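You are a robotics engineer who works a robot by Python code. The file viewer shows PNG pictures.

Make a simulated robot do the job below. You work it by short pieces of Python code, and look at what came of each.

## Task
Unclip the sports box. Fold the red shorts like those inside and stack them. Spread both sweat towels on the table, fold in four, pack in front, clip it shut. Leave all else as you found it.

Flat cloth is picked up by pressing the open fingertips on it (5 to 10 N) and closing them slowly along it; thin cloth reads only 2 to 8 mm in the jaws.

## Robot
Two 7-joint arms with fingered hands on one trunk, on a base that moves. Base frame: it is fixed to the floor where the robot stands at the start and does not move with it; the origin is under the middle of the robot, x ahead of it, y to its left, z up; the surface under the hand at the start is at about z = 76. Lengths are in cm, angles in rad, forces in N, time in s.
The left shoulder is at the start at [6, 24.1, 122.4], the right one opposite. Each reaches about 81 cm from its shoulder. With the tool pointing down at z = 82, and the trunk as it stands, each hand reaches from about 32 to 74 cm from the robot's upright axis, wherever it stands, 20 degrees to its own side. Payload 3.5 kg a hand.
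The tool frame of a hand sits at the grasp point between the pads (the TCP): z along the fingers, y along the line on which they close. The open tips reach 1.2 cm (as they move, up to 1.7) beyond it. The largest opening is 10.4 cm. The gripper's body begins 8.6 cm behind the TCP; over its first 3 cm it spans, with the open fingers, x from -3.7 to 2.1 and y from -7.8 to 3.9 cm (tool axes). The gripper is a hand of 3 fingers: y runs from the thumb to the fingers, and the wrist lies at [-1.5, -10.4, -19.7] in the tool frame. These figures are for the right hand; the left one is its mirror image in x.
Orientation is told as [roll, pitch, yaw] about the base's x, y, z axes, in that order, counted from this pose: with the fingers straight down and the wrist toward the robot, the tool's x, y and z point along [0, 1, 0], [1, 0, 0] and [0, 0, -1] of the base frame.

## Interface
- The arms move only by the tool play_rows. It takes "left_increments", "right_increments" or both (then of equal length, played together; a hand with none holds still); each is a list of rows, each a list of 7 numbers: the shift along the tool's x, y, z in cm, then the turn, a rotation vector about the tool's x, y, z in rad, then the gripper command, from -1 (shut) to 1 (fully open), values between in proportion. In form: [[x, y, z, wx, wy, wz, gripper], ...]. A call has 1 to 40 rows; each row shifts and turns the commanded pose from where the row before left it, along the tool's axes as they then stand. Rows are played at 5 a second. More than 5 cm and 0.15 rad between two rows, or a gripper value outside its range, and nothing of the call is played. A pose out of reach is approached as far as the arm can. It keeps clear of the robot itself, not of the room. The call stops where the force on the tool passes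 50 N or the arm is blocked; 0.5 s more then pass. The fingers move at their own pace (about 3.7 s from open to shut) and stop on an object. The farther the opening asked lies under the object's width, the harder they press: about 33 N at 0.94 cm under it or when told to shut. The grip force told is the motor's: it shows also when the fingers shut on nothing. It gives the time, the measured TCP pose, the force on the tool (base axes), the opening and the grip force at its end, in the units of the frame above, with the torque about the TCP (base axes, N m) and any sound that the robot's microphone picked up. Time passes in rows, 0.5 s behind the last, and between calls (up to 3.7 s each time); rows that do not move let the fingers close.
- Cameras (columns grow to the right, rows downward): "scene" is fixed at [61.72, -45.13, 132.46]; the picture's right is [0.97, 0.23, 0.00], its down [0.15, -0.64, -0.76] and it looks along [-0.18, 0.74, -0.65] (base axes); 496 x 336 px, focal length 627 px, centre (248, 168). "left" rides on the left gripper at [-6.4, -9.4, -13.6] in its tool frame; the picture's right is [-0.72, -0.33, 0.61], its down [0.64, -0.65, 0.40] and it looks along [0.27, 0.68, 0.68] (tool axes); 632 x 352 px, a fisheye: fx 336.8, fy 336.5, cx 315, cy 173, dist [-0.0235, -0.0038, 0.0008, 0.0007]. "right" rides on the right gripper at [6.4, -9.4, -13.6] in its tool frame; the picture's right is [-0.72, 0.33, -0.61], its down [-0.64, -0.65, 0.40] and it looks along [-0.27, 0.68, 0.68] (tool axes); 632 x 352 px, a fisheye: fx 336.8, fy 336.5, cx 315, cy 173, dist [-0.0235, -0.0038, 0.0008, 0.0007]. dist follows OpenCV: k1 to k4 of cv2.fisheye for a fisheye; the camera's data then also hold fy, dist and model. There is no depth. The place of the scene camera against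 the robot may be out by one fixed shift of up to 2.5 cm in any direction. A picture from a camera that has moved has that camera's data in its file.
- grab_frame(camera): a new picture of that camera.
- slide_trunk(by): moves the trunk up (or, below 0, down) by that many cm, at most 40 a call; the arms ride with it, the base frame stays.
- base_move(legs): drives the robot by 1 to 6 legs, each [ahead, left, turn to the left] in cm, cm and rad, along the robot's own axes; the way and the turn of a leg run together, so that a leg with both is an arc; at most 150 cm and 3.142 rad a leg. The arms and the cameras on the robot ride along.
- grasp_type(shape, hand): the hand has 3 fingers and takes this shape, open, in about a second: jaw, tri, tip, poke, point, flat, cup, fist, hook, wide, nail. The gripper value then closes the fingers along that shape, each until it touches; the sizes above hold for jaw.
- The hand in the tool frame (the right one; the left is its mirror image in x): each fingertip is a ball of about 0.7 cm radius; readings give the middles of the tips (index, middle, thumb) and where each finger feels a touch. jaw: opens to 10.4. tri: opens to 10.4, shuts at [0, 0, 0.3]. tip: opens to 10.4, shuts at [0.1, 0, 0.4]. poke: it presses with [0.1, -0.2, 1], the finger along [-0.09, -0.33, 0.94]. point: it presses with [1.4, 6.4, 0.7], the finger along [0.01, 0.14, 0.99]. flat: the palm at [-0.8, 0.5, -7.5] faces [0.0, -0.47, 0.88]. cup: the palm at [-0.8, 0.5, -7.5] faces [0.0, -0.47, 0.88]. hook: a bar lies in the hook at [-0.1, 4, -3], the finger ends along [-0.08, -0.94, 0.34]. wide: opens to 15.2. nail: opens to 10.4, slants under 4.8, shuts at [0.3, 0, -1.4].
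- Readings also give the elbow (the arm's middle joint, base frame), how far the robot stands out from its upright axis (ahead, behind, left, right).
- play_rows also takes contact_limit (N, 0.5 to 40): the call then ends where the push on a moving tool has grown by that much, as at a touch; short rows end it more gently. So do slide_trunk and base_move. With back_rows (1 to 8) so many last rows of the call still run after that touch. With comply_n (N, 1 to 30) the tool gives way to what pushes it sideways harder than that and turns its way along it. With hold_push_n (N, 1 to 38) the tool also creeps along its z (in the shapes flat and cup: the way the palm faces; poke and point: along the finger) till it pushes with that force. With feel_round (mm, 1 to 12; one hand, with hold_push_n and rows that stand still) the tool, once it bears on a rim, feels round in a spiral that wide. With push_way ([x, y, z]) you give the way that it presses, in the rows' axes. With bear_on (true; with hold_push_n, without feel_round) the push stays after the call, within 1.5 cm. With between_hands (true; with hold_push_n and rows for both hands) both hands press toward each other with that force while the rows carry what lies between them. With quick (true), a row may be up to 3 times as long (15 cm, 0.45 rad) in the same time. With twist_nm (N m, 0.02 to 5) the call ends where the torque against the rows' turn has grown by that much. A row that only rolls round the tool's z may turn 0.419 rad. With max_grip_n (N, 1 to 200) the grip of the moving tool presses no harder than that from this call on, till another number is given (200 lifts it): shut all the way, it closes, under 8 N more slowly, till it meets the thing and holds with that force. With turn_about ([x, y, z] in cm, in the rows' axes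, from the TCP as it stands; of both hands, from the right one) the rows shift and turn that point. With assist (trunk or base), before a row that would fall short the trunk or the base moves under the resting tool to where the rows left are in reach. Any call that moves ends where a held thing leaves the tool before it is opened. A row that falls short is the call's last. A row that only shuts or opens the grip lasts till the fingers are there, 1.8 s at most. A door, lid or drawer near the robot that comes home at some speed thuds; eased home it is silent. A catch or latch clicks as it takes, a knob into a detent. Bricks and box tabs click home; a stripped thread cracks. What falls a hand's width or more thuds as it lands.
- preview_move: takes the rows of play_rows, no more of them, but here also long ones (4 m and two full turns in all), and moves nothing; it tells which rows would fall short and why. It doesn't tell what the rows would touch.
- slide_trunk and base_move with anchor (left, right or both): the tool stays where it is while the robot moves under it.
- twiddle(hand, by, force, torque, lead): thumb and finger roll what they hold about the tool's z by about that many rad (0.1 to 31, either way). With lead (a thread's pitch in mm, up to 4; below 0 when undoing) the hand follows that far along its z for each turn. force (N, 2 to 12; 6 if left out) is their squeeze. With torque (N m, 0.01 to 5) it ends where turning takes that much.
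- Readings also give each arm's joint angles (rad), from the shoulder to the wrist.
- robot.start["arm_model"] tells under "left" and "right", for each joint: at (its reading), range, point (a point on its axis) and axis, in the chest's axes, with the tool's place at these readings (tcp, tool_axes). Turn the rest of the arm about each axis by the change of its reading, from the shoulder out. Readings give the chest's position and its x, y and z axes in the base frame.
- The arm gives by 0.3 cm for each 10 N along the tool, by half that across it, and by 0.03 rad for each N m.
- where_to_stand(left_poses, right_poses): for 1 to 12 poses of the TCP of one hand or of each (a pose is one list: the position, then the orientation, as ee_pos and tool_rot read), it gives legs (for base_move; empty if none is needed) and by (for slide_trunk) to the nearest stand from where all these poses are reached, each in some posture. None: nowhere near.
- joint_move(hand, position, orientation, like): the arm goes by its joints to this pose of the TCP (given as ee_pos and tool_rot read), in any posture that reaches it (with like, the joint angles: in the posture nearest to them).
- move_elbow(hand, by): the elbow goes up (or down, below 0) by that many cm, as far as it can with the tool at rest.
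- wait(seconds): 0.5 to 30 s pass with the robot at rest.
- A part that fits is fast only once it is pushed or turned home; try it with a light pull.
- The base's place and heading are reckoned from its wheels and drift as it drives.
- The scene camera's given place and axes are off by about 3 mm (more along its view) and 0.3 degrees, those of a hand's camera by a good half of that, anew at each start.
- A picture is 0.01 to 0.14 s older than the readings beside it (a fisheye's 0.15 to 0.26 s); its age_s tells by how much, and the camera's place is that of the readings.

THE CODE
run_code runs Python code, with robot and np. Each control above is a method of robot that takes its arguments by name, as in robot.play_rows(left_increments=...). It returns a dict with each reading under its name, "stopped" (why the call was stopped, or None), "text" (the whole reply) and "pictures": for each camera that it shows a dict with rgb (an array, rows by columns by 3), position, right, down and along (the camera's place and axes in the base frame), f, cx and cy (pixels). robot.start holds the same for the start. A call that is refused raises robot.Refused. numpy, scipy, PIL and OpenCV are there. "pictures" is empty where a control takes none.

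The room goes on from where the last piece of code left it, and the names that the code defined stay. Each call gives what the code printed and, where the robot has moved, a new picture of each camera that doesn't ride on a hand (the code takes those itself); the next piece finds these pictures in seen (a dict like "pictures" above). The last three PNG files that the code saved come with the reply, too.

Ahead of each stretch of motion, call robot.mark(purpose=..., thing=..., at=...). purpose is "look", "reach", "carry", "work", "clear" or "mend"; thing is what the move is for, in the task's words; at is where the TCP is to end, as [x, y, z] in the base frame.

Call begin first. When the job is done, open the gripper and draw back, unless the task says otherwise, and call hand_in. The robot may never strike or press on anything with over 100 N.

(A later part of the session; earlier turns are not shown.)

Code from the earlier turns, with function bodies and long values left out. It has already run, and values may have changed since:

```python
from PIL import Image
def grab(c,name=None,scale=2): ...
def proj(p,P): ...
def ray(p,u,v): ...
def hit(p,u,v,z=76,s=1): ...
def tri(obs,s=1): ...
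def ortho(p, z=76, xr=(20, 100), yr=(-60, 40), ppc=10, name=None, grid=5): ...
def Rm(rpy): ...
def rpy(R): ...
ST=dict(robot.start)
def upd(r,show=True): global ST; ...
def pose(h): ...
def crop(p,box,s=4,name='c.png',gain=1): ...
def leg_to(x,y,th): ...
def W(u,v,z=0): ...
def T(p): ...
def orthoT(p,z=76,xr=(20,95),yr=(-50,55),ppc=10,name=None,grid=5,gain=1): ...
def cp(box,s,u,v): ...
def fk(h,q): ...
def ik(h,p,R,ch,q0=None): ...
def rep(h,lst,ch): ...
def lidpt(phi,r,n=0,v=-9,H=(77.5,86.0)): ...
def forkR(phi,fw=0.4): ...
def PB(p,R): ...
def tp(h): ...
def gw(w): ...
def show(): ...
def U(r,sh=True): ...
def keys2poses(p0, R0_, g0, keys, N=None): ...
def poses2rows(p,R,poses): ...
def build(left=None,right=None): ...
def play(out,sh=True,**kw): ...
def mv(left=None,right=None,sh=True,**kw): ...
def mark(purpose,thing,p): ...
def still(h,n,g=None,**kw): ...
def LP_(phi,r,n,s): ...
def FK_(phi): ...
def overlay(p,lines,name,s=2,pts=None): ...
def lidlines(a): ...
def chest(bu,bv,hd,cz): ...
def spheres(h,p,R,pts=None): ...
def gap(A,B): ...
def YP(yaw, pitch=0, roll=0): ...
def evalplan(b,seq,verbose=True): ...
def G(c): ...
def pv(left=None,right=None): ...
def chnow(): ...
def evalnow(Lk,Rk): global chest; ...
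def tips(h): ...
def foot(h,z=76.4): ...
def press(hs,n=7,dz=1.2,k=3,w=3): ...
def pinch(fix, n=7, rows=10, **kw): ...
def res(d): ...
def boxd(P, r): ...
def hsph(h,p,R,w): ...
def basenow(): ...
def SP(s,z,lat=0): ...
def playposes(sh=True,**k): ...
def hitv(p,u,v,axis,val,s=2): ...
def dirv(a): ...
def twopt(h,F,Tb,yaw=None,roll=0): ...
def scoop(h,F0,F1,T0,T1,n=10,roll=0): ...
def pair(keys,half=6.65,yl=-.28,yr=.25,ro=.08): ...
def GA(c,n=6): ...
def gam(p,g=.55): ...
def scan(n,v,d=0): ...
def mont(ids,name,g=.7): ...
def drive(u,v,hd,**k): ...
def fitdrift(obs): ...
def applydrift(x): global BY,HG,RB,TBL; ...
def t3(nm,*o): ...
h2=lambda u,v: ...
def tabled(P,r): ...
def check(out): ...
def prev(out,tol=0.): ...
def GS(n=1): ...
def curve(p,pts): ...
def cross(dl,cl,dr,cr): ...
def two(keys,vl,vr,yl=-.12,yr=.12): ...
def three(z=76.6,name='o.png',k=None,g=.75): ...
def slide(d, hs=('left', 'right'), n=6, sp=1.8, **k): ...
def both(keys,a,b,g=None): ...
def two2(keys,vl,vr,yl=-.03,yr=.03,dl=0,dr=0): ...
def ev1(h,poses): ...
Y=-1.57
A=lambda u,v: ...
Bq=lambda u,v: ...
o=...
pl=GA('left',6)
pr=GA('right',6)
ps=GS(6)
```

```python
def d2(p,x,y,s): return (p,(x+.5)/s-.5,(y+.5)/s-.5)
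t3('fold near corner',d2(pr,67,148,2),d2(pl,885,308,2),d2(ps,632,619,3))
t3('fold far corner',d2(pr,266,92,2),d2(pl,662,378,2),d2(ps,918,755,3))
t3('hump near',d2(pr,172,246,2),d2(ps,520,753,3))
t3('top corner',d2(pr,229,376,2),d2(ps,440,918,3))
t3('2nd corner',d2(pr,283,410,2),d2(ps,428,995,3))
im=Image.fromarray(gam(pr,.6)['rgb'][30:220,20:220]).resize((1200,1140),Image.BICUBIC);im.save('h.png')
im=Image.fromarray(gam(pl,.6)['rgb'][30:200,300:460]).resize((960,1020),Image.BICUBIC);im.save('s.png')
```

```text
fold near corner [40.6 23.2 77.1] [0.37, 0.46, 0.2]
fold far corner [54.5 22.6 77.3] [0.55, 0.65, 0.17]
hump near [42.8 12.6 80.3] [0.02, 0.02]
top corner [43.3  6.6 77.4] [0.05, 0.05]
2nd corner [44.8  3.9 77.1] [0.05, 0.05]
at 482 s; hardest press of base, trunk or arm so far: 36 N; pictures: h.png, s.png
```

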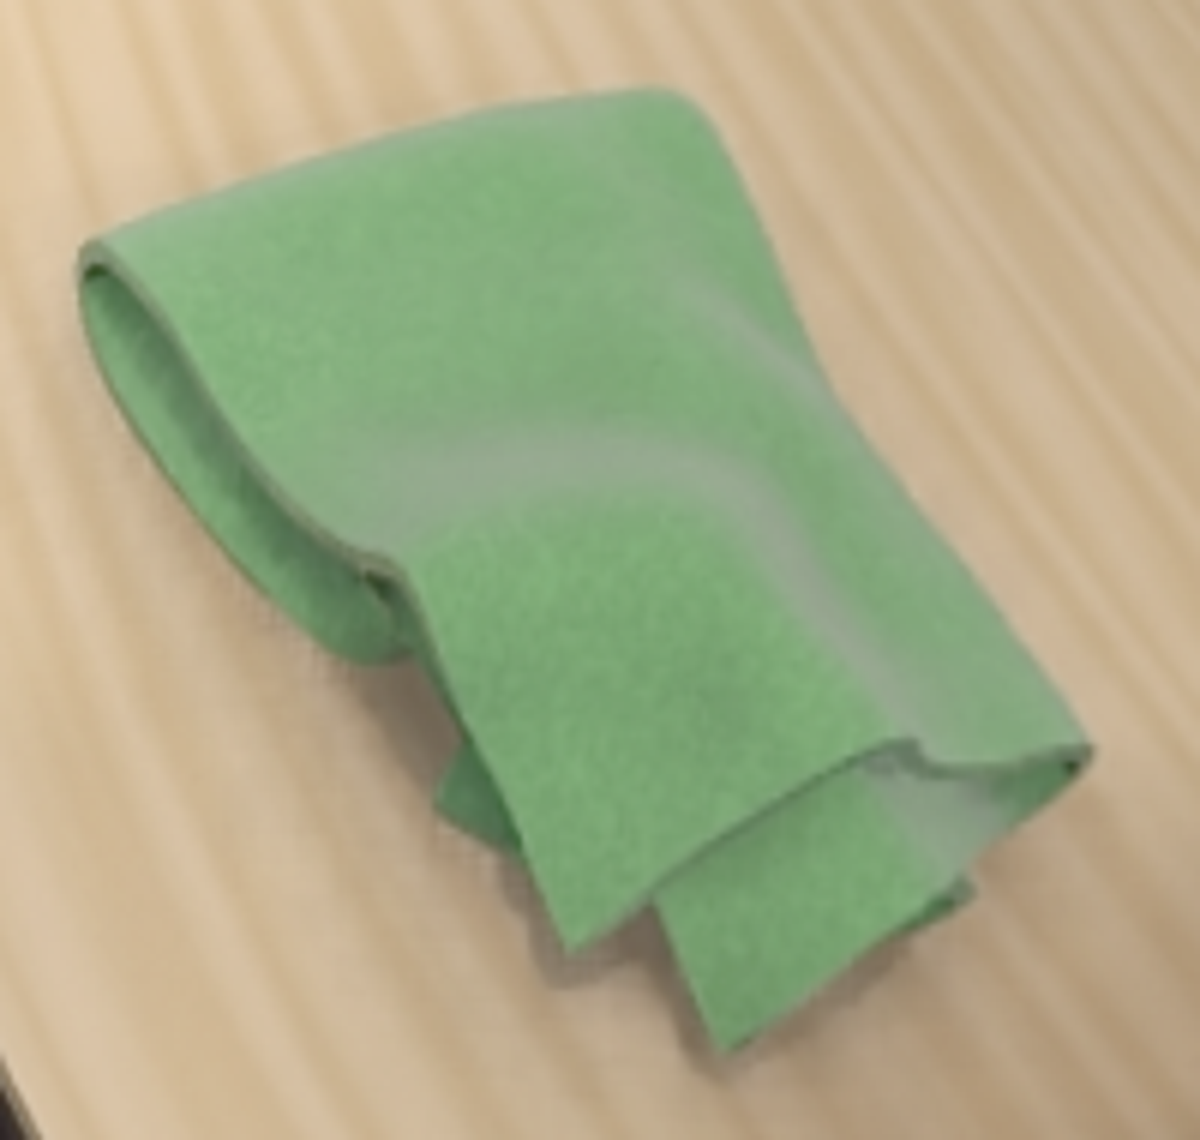

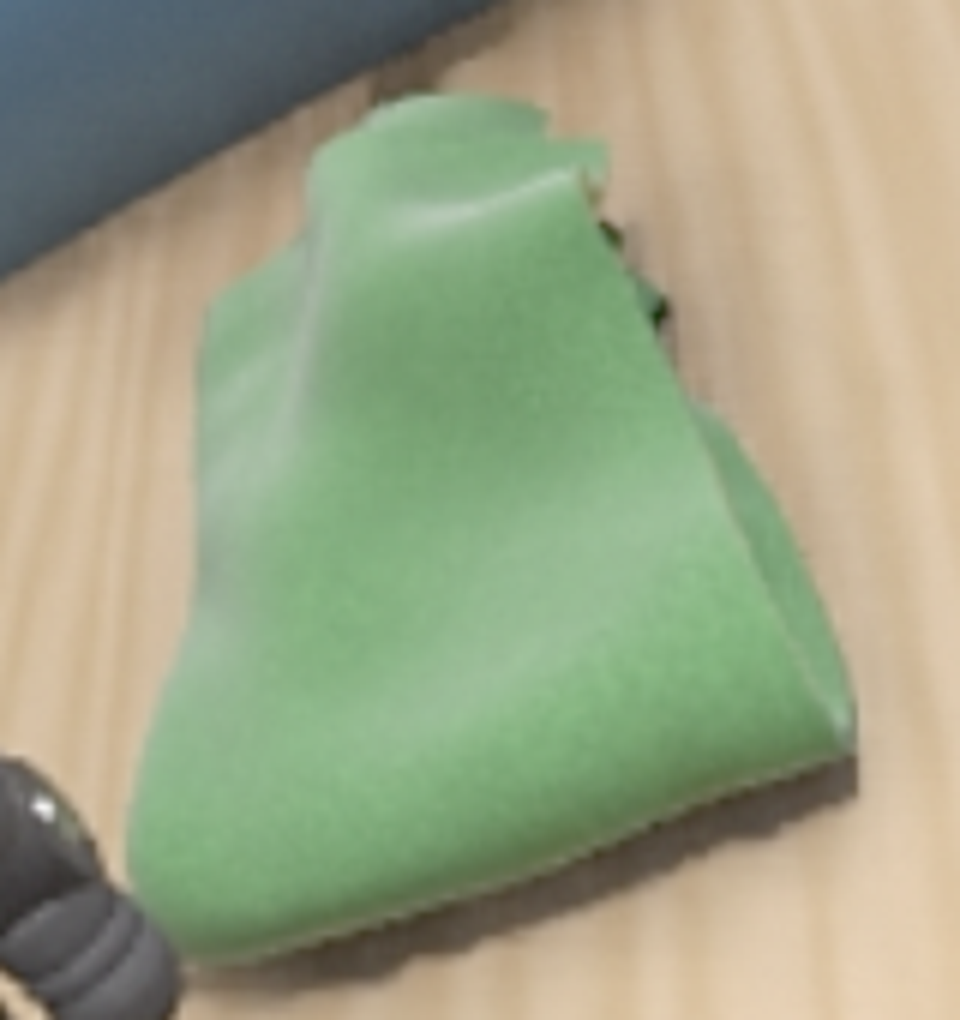

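```python
F0=np.array([47.7,18.6,78.15]);T0=np.array([47.7,24.7,76.85])
p0,R0_,w0=twopt('left',F0,T0);print(p0,rpy(R0_),w0)
F1=np.array([47.7,19.2,78.0]);T1=np.array([47.7,22.0,76.82])
p1,R1_,w1=twopt('left',F1,T1);print(p1,rpy(R1_),w1)
ev1('left',[(p0,rpy(R0_)),(p1,rpy(R1_)),((47.7,17,92),(0,-.2,Y)),((47.7,14,108),(0,0,Y))])
o=build(left=[(5,p0+[-.5,2,5.5],R0_,gw(w0)),(8,p0+[0,0,.5],R0_,gw(w0))])
prev(o)
```

```text
[47.7        21.71669888 77.81297166] [ 0.         -0.20997351 -1.57079633] 4.836986451805069
[47.7        20.7242724  77.70488366] [ 0.         -0.39884173 -1.57079633] 1.6384864653310571
[47.7        21.71669888 77.81297166] [ 0.         -0.20997351 -1.57079633] err 0.00 d 51 el [ 25.  48. 104.] [ 0.7  0.5 -1.   1.2  1.7 -1.  -1.4]
[47.7        20.7242724  77.70488366] [ 0.         -0.39884173 -1.57079633] err 0.00 d 53 el [ 25.  47. 102.] [ 0.7  0.5 -0.9  1.1  1.9 -1.1 -1.7]
(47.7, 17, 92) (0, -0.2, -1.57) err 0.00 d 44 el [ 28.  49. 107.] [ 0.9  0.6 -0.9  1.6  1.6 -1.1 -0.9]
(47.7, 14, 108) (0, 0, -1.57) err 0.00 d 42 el [ 35.  46. 116.] [ 1.3  0.5 -0.9  1.7  1.6 -1.5 -0.4]
CHECK left box 22.6 (row 8 part 3) table 3.1 (row 8 part 5);  hands 23.8 (row 6)
PREVIEW 9 every row is in reach
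at 482 s; hardest press of base, trunk or arm so far: 36 N; pictures: scene
```

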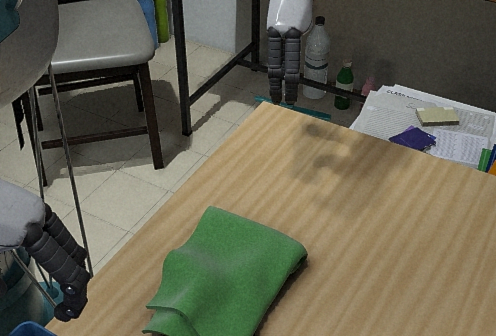

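```python
mark('mend','green sweat towel',p0)
o=build(left=[(5,p0+[-.5,2,5.5],R0_,gw(w0)),(8,p0+[0,0,.05],R0_,gw(w0))])
r=play(o)
print(tips('left').round(2))
pl=GA('left',3);pr=GA('right',3);ps=GS(3)
Image.fromarray(np.vstack([gam(pl,.75)['rgb'],gam(pr,.75)['rgb']])).resize((1264,1408),Image.LANCZOS).save('h.png')
Image.fromarray(ps['rgb'][136:,100:400]).resize((1200,800),Image.LANCZOS).save('s.png')
```

```text
t 484.1 stopped: None
  left [47.75 21.72 77.9 ] [-0.01 -0.21 -1.56] F [-0.9  0.8  3.9] w 4.85 gf 0.1
  right [42.9  -5.82 93.99] [ 0.01 -0.1   0.29] F [ 0.1  0.1 -0.4] w 5.0 gf 0.1
  | left_touch: [-, -, [-0.38, -3.56, 1.15]]
  | left joints allow a turn about the tool's z of: [1.92, -2.793]
  | hardest press of base, trunk or arm so far: 36 N
  | stops so far: 1
[[47.22 18.54 78.13]
 [48.91 18.65 78.14]
 [47.69 24.76 76.9 ]]
at 484 s; hardest press of base, trunk or arm so far: 36 N; pictures: scene, h.png, s.png
```

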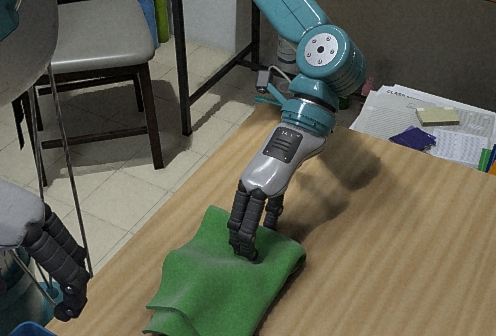

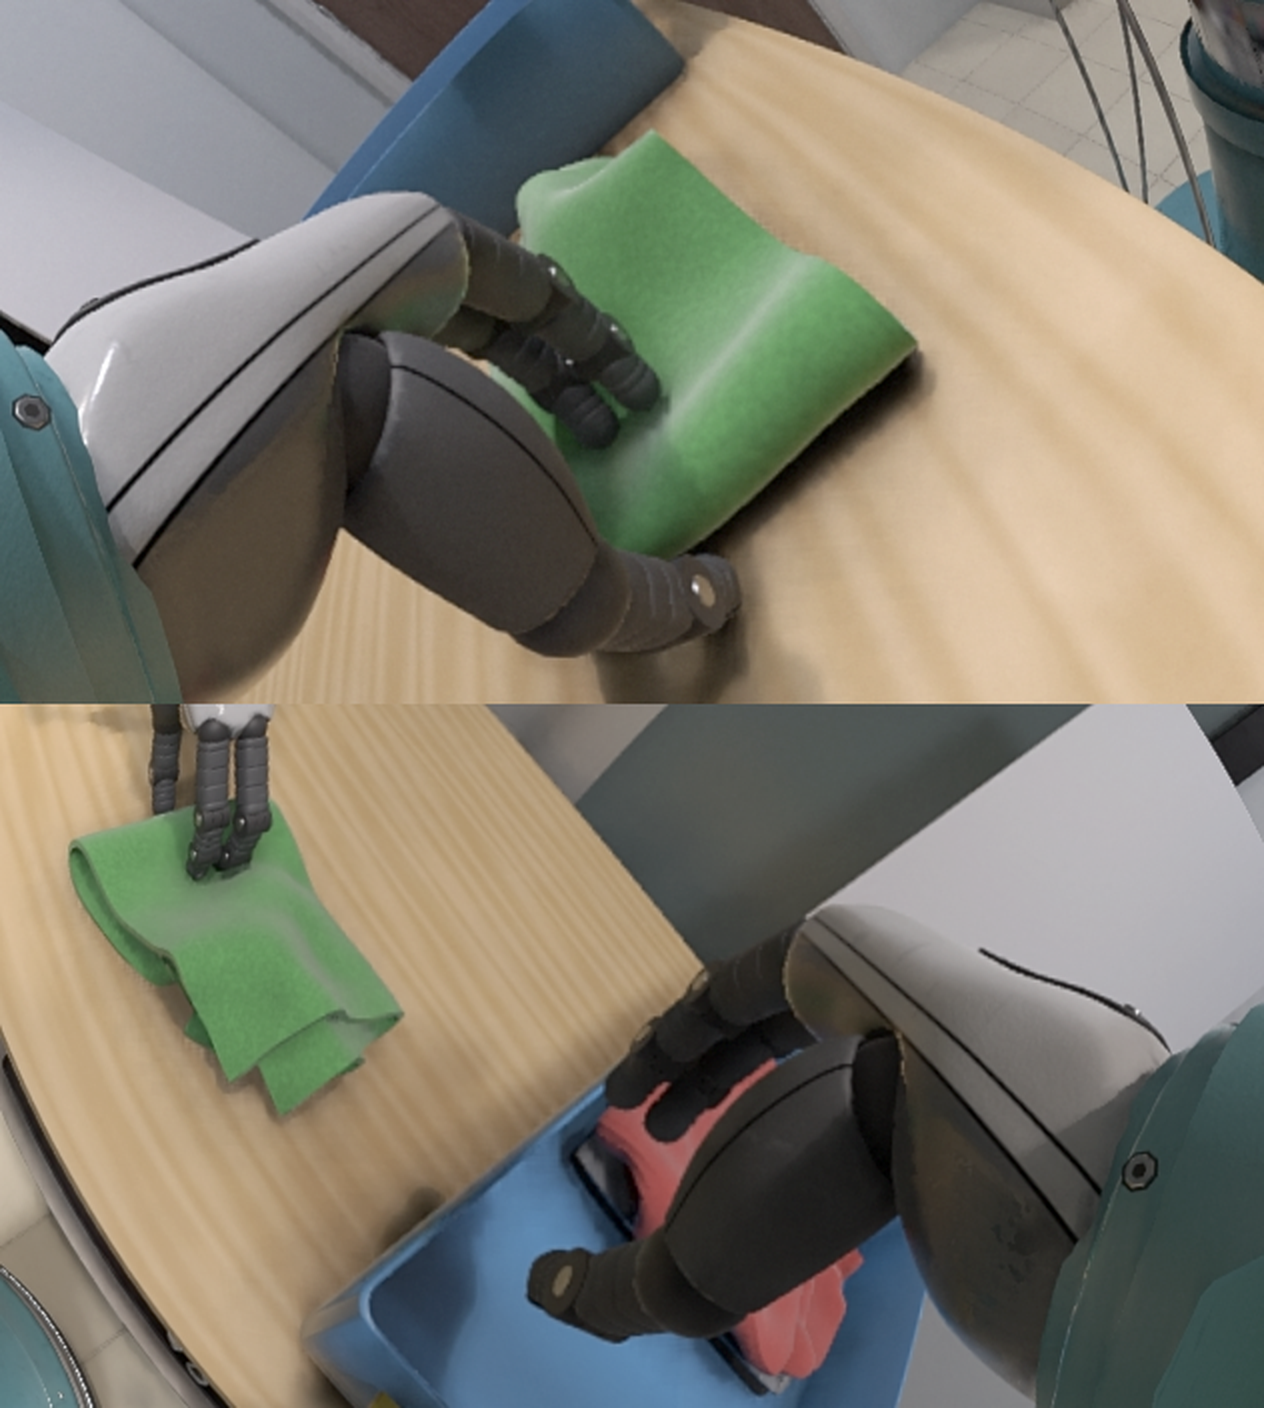

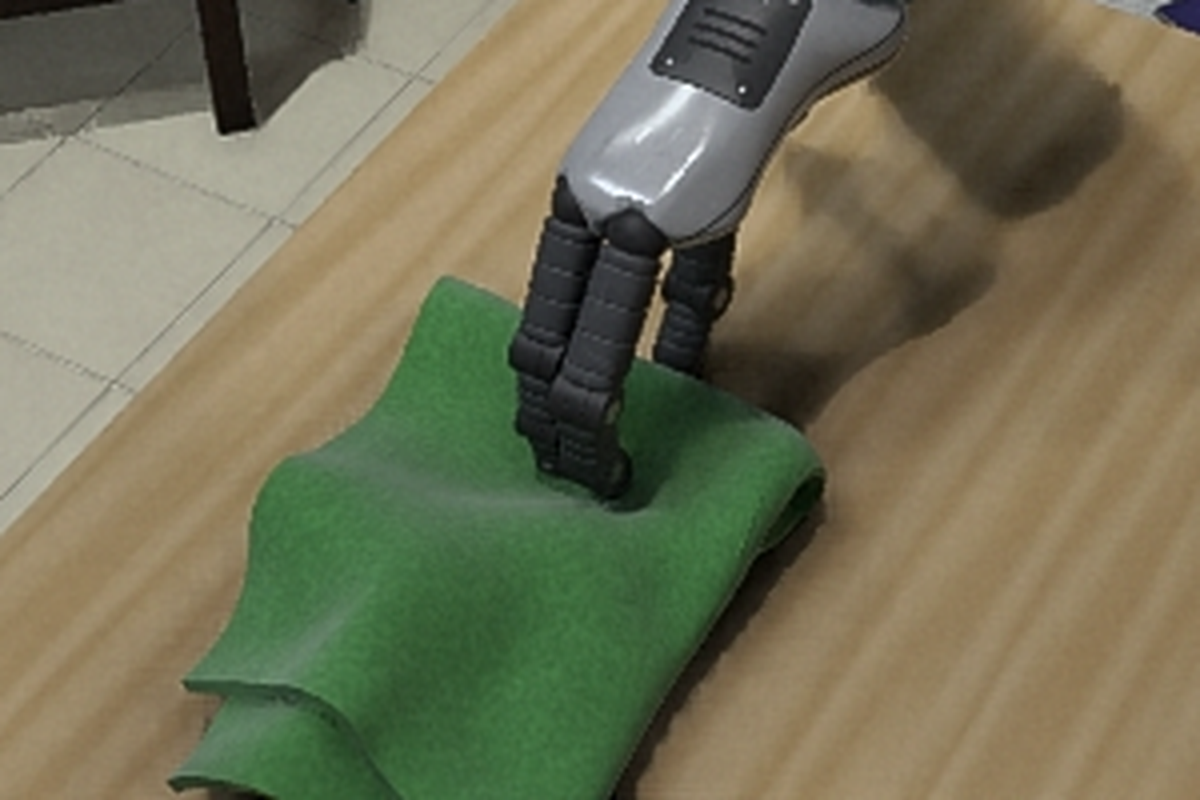

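```python
F0=np.array([47.7,18.6,78.1]);T0=np.array([47.7,24.7,76.88])
F1=np.array([47.7,18.9,77.95]);T1=np.array([47.7,21.4,76.88])
poses=scoop('left',F0,F1,T0,T1,n=8)
print(poses[-1][0],rpy(poses[-1][1]))
r=playposes(left=poses,max_grip_n=15)
print(tips('left').round(2))
pl=GA('left',3);pr=GA('right',3);ps=GS(3)
Image.fromarray(np.vstack([gam(pl,.75)['rgb'],gam(pr,.75)['rgb']])).resize((1264,1408),Image.LANCZOS).save('h.png')
Image.fromarray(ps['rgb'][136:,100:400]).resize((1200,800),Image.LANCZOS).save('s.png')
```

```text
[47.7        20.27591214 77.70918724] [ 0.         -0.40440893 -1.57079633]
CHECK left box 22.6 (row 0 part 3) table 2.1 (row 7 part 5);  hands 24.2 (row 2)
t 486.9 stopped: None
  left [47.73 20.34 77.83] [ 0.01 -0.41 -1.58] F [-0.2  1.8  3.9] w 1.63 gf 15.6
  right [42.9  -5.82 93.99] [ 0.01 -0.1   0.29] F [ 0.1 -0.1 -0.5] w 5.0 gf 0.1
  | left_mean force: [0.24, 1.72, 3.91]
  | right_mean force: [0.13, 0.01, -0.38]
  | left joints allow a turn about the tool's z of: [1.571, -0.698]
  | hardest press of base, trunk or arm so far: 36 N
  | stops so far: 1
[[47.24 18.88 78.01]
 [48.87 19.01 78.14]
 [47.5  20.97 77.57]]
at 487 s; hardest press of base, trunk or arm so far: 36 N; pictures: scene, h.png, s.png
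```

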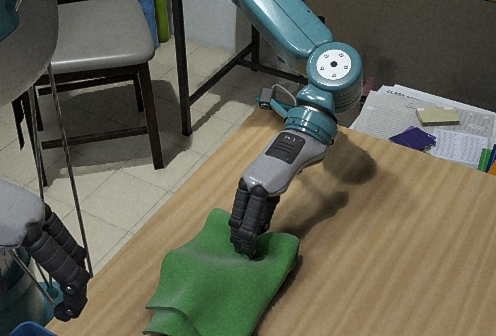

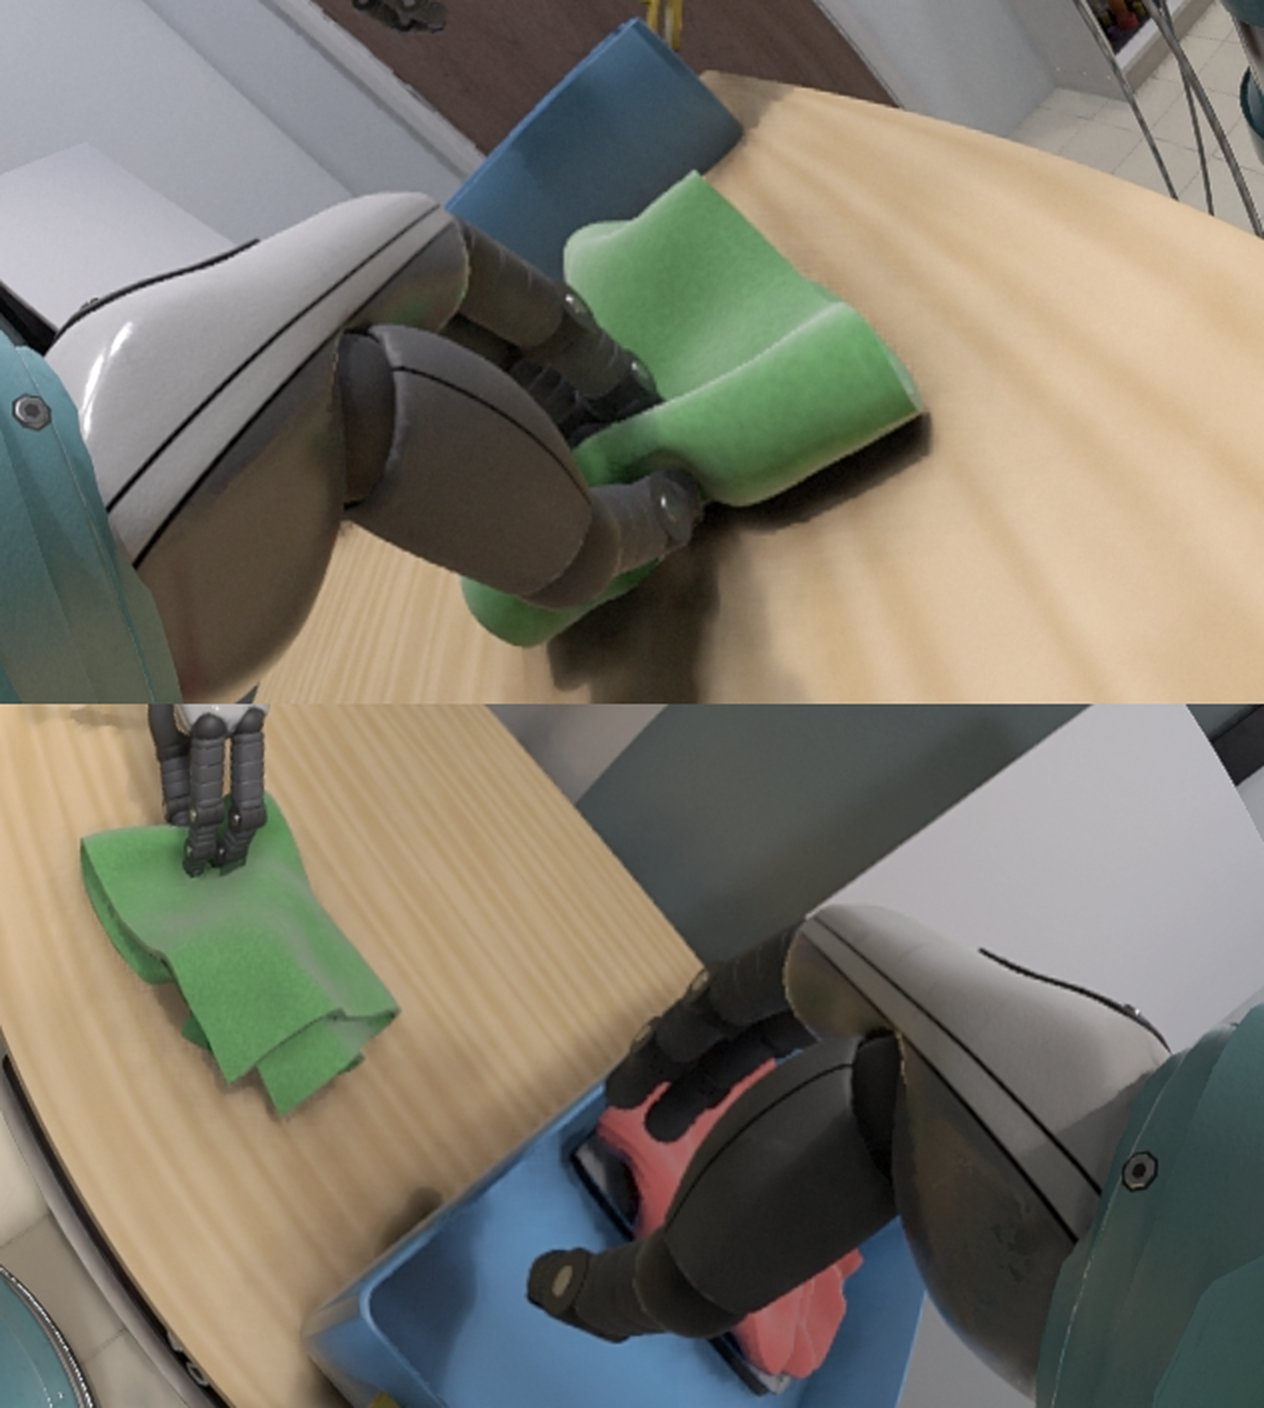

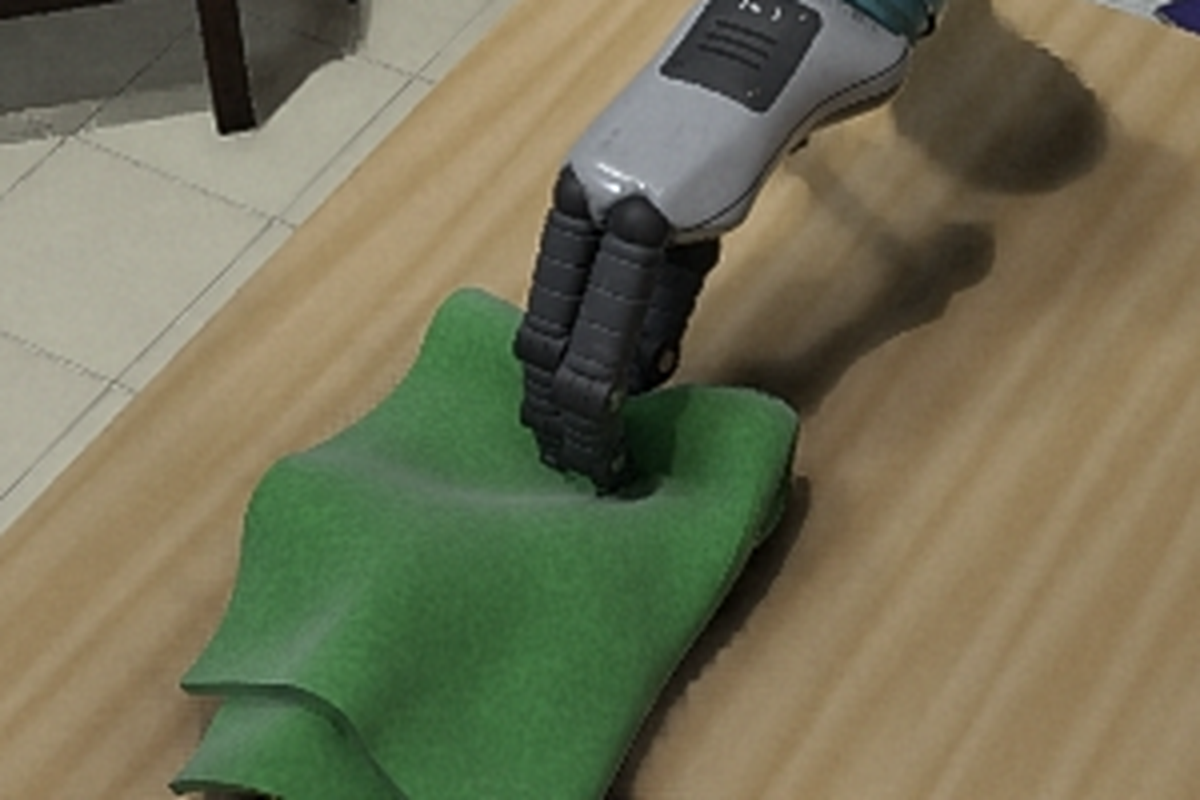

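```python
mark('carry','green sweat towel',(47.7,18,100))
o=build(left=[(4,(47.7,20.6,84),(0,-.33,Y),-1),(11,(47.7,18,100),(0,-.1,Y),-1)])
if prev(o): r=play(o)
pl=GA('left',3);pr=GA('right',3);ps=GS(3)
Image.fromarray(np.vstack([gam(pl,.75)['rgb'],gam(pr,.75)['rgb']])).resize((1264,1408),Image.LANCZOS).save('h.png')
Image.fromarray(ps['rgb']).resize((1488,1008),Image.LANCZOS).save('s.png')
```

```text
CHECK left box 23.8 (row 6 part 0) table 3.8 (row 0 part 5);  hands 19.2 (row 10)
PREVIEW 11 every row is in reach
t 489.6 stopped: None
  left [47.77 17.89 99.85] [-0.01 -0.09 -1.57] F [-0.   0.4 -0.7] w 1.04 gf 15.3
  right [42.92 -5.82 93.98] [ 0.01 -0.1   0.29] F [ 0.3  0.2 -0.1] w 5.0 gf 0.1
  | left joints allow a turn about the tool's z of: [2.618, -3.142]
  | hardest press of base, trunk or arm so far: 36 N
  | stops so far: 1
at 493 s; hardest press of base, trunk or arm so far: 36 N; pictures: scene, h.png, s.png
```

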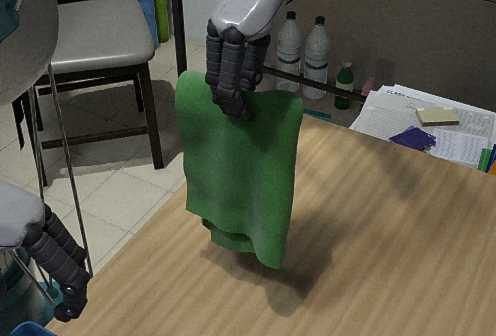

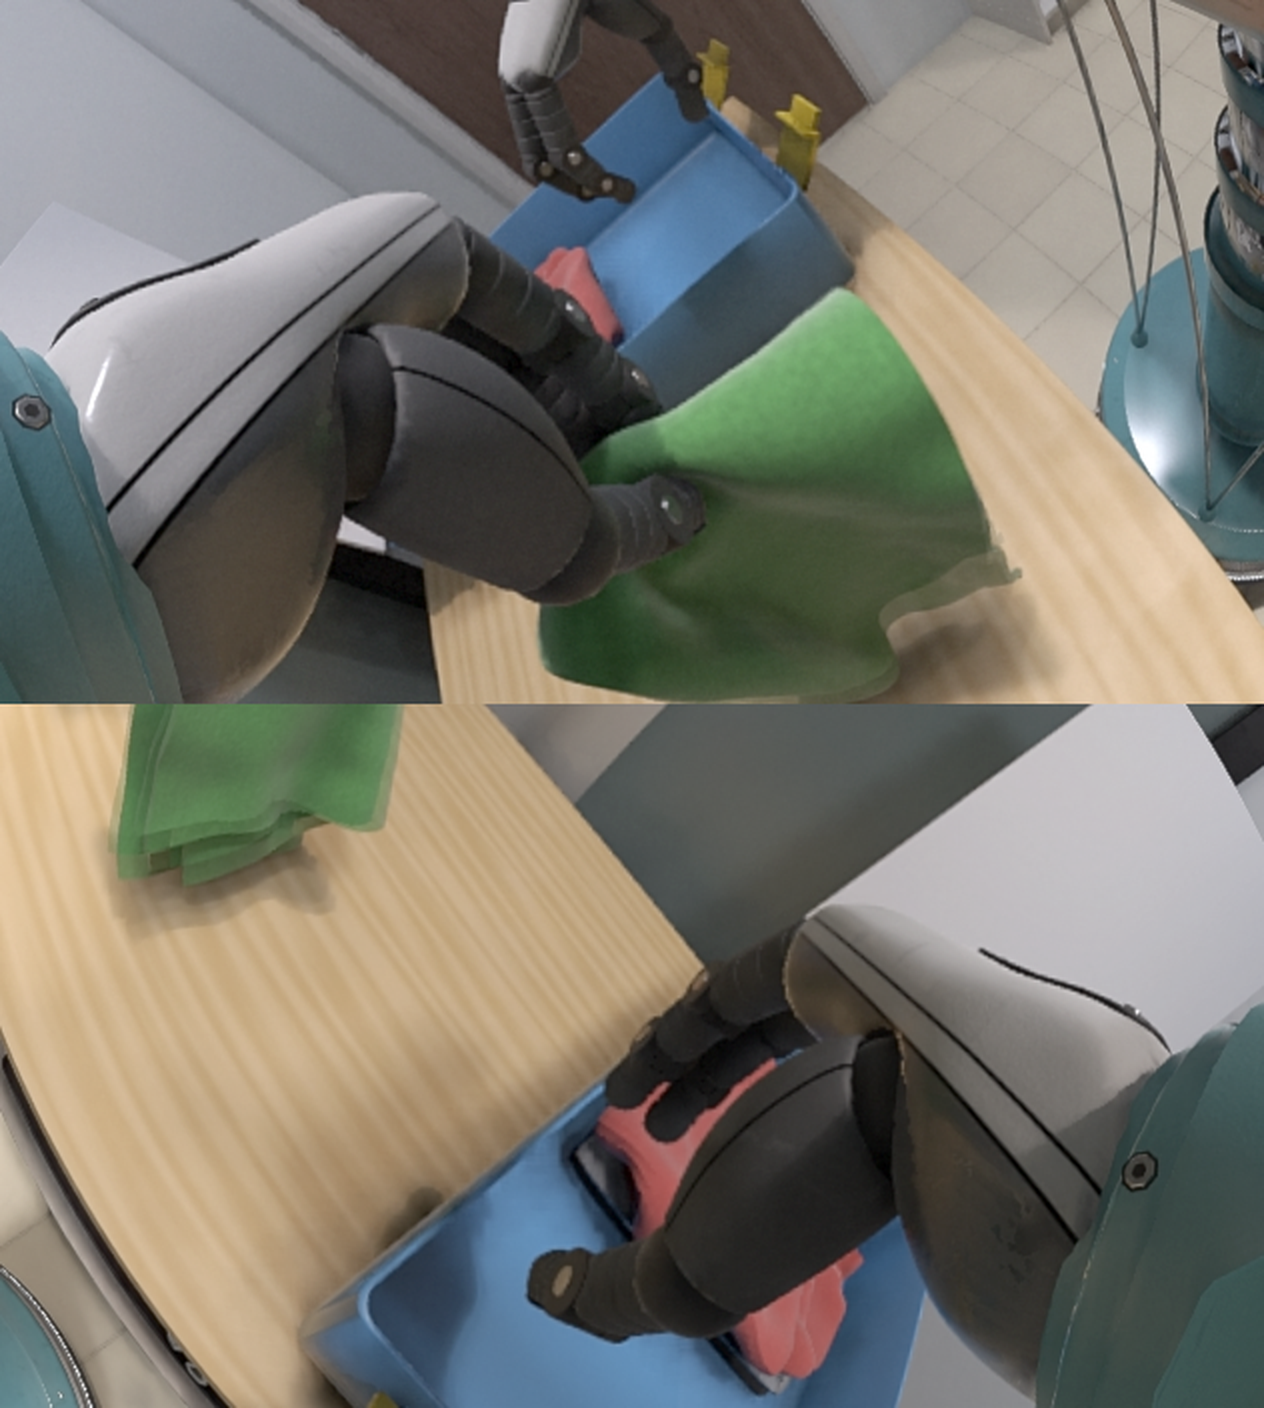

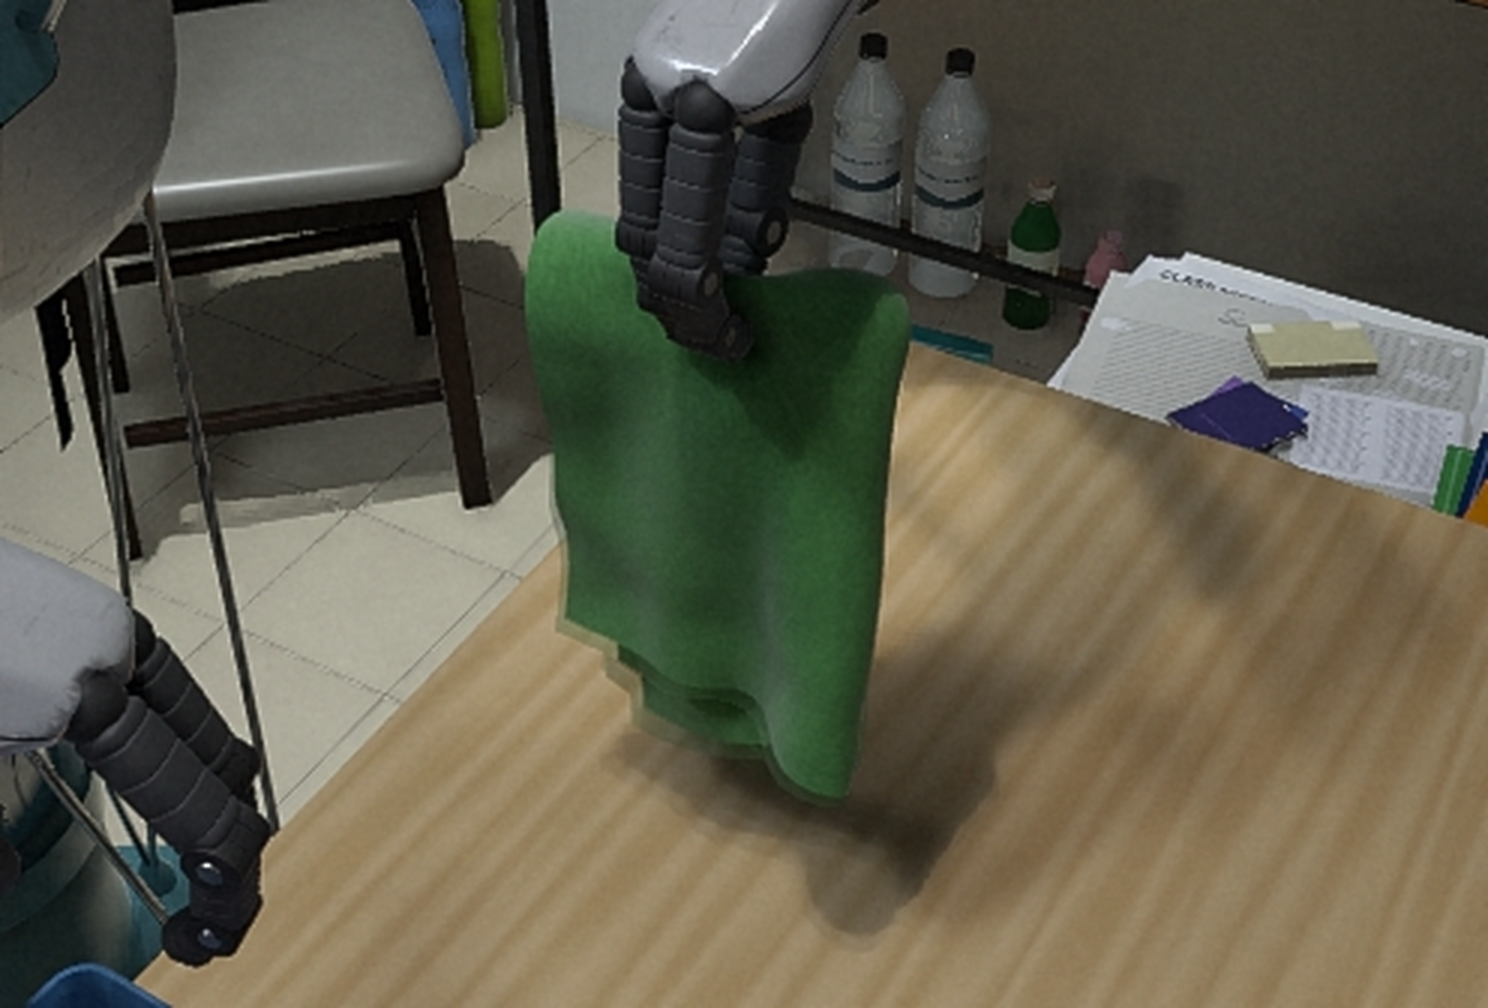

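```python
pl=GA('left',2);pr=GA('right',2);ps=GS(2)
a=Image.fromarray(gam(pl,.6)['rgb'][120:352,240:540]).resize((1200,928),Image.BICUBIC)
b=Image.fromarray(gam(pr,.6)['rgb'][0:130,30:230]).resize((1200,780),Image.BICUBIC)
a.save('h.png');b.save('o.png')
Image.fromarray(gam(ps,.6)['rgb'][50:300,140:340]).resize((1000,1250),Image.BICUBIC).save('s.png')
```

```text
at 494 s; hardest press of base, trunk or arm so far: 36 N; pictures: h.png, o.png, s.png
```

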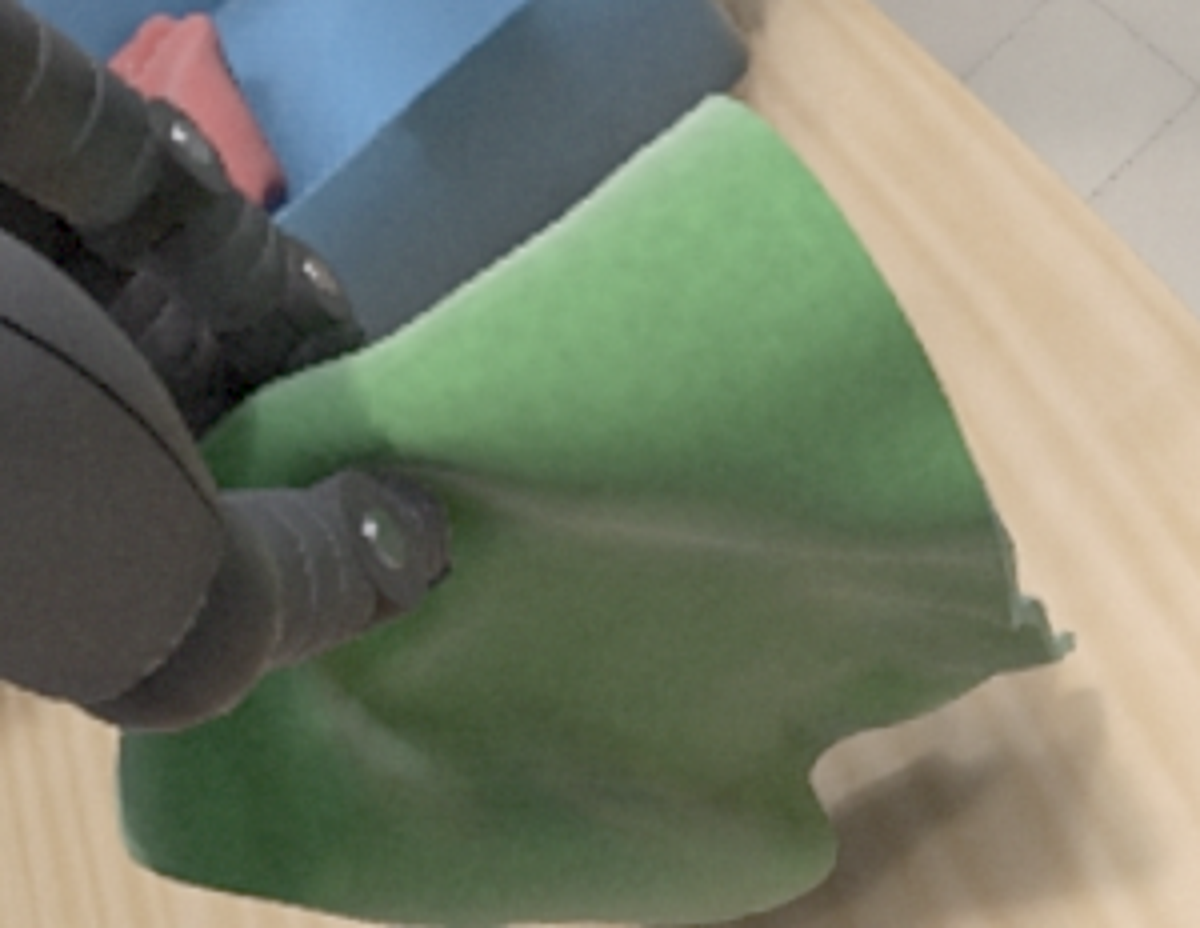

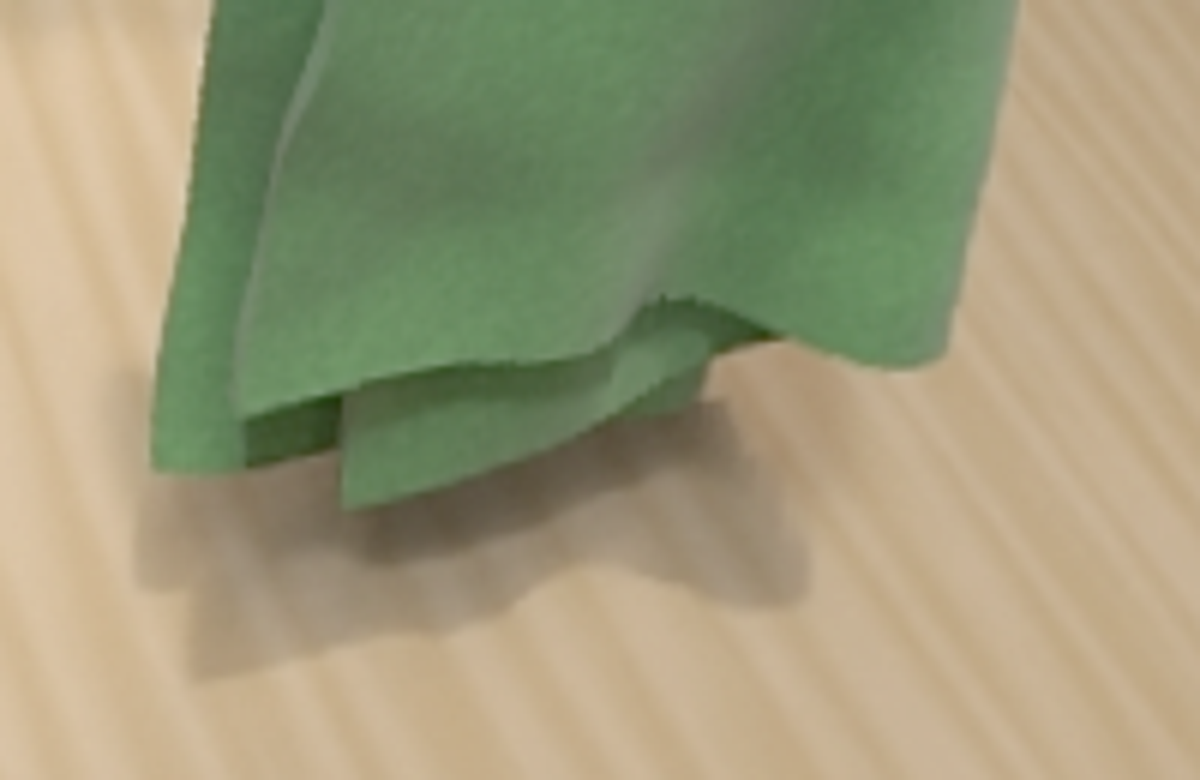

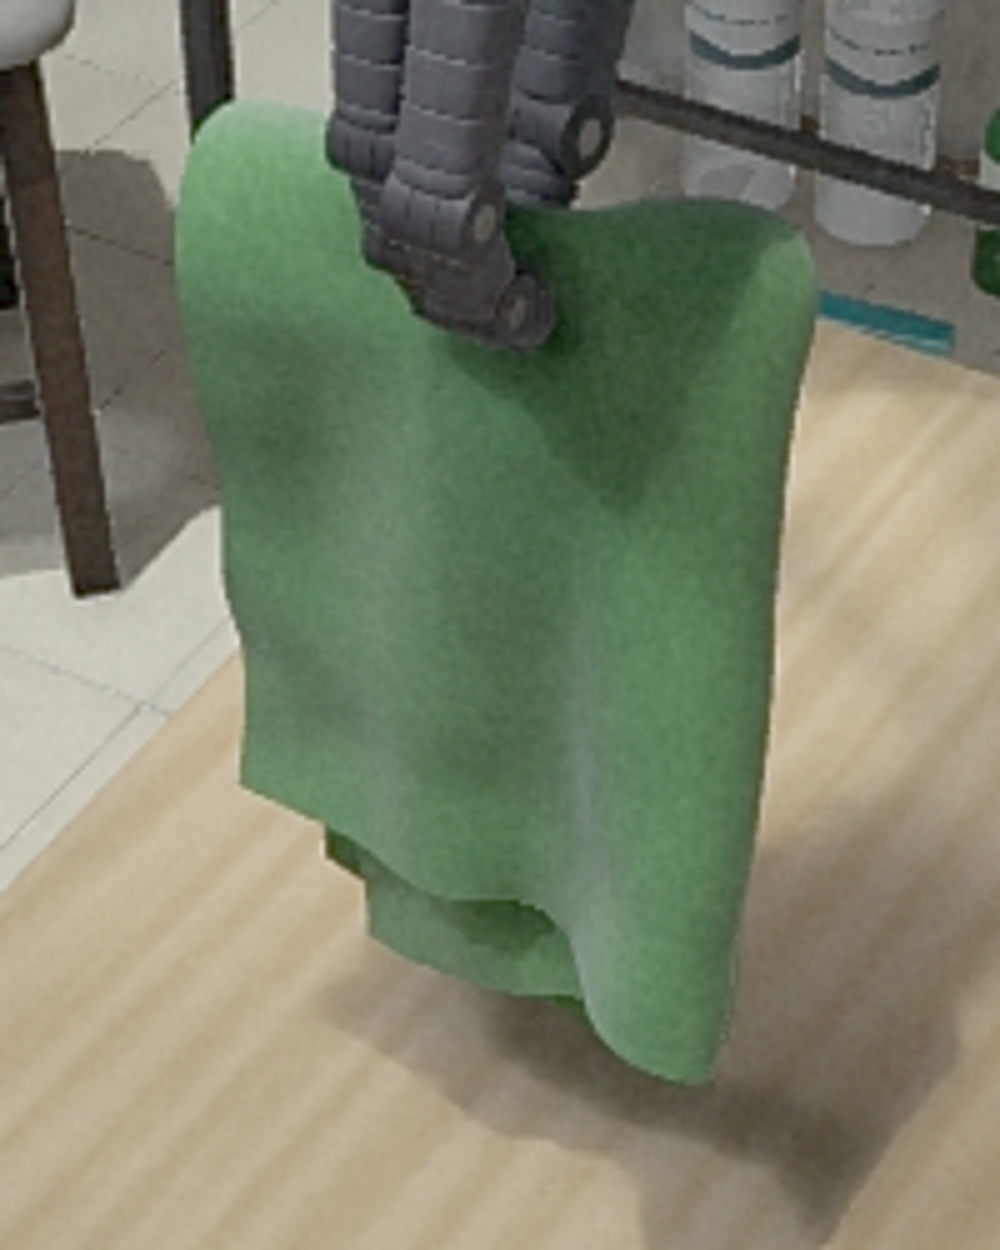

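```python
def cr_(x,y): return (pr,30+(x+.5)/6-.5,(y+.5)/6-.5)
def cs_(x,y): return (ps,140+(x+.5)/5-.5,50+(y+.5)/5-.5)
def cl_(x,y): return (pl,240+(x+.5)/4-.5,120+(y+.5)/4-.5)
t3('front near',cr_(243,418),cs_(241,785))
t3('2nd near',cr_(345,510),cs_(370,935))
t3('back near',cr_(152,465),cl_(1072,645))
t3('back near b',cr_(152,465),cl_(1030,598))
t3('back near s',cr_(152,465),cs_(325,855))
t3('step',cr_(243,466),cs_(325,855))
t3('front far',cr_(935,362),cs_(705,1080))
t3('back far',cr_(700,402),cl_(835,850))
t3('back far2',cr_(700,402),cl_(812,770))
for z in (81,82,83,84):
    print(z,[T(hit(*cl_(x,y),z)).round(1)[:2] for x,y in ((1072,645),(1000,675),(900,725),(812,770),(835,850),(800,890),(720,920))])
for z in (81,82,83,84):
    print(z,[T(hit(*cr_(x,y),z)).round(1)[:2] for x,y in ((152,465),(243,466),(340,445),(620,415),(700,402),(715,355),(790,338),(935,362))])
```

```text
front near [42.3 16.6 83.6] [0.02, 0.02]
2nd near [45.3 17.2 79.7] [0.01, 0.01]
back near [42.  19.5 79.6] [0.25, 0.25]
back near b [41.9 18.4 80.9] [0.13, 0.13]
back near s [42.5 19.7 79. ] [0.25, 0.25]
step [43.4 18.1 80.5] [0.01, 0.01]
front far [55.4 14.3 83.3] [0.13, 0.13]
back far [51.7 18.8 78.4] [2.37, 2.37]
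back far2 [50.6 17.3 80.3] [2.02, 2.02]
81 [array([41.8, 20. ]), array([43.6, 19.5]), array([46.2, 19. ]), array([48.6, 18.7]), array([49. , 20.8]), array([50.2, 21.2]), array([52.3, 20.8])]
82 [array([41.8, 20.3]), array([43.5, 19.8]), array([46. , 19.3]), array([48.4, 19. ]), array([48.8, 21. ]), array([49.9, 21.4]), array([52., 21.])]
83 [array([41.8, 20.5]), array([43.4, 20. ]), array([45.9, 19.6]), array([48.1, 19.3]), array([48.5, 21.3]), array([49.6, 21.6]), array([51.6, 21.3])]
84 [array([41.8, 20.8]), array([43.4, 20.3]), array([45.7, 19.9]), array([47.9, 19.6]), array([48.3, 21.5]), array([49.4, 21.9]), array([51.3, 21.5])]
81 [array([41.7, 18.3]), array([43.2, 17.7]), array([45.1, 17.5]), array([50.4, 16.5]), array([52.2, 16.3]), array([53.1, 17.3]), array([54.9, 17.3]), array([57.8, 15.9])]
82 [array([41.3, 17.5]), array([42.7, 16.9]), array([44.5, 16.7]), array([49.7, 15.7]), array([51.3, 15.5]), array([52.2, 16.5]), array([54. , 16.5]), array([56.7, 15.1])]
83 [array([40.9, 16.7]), array([42.3, 16.1]), array([43.9, 15.9]), array([48.9, 14.9]), array([50.5, 14.8]), array([51.3, 15.7]), array([53. , 15.7]), array([55.7, 14.4])]
84 [array([40.4, 15.9]), array([41.8, 15.3]), array([43.4, 15.1]), array([48.1, 14.2]), array([49.7, 14. ]), array([50.5, 14.9]), array([52.1, 14.9]), array([54.6, 13.7])]
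at 494 s; hardest press of base, trunk or arm so far: 36 N; pictures: none, as the robot has not moved
```

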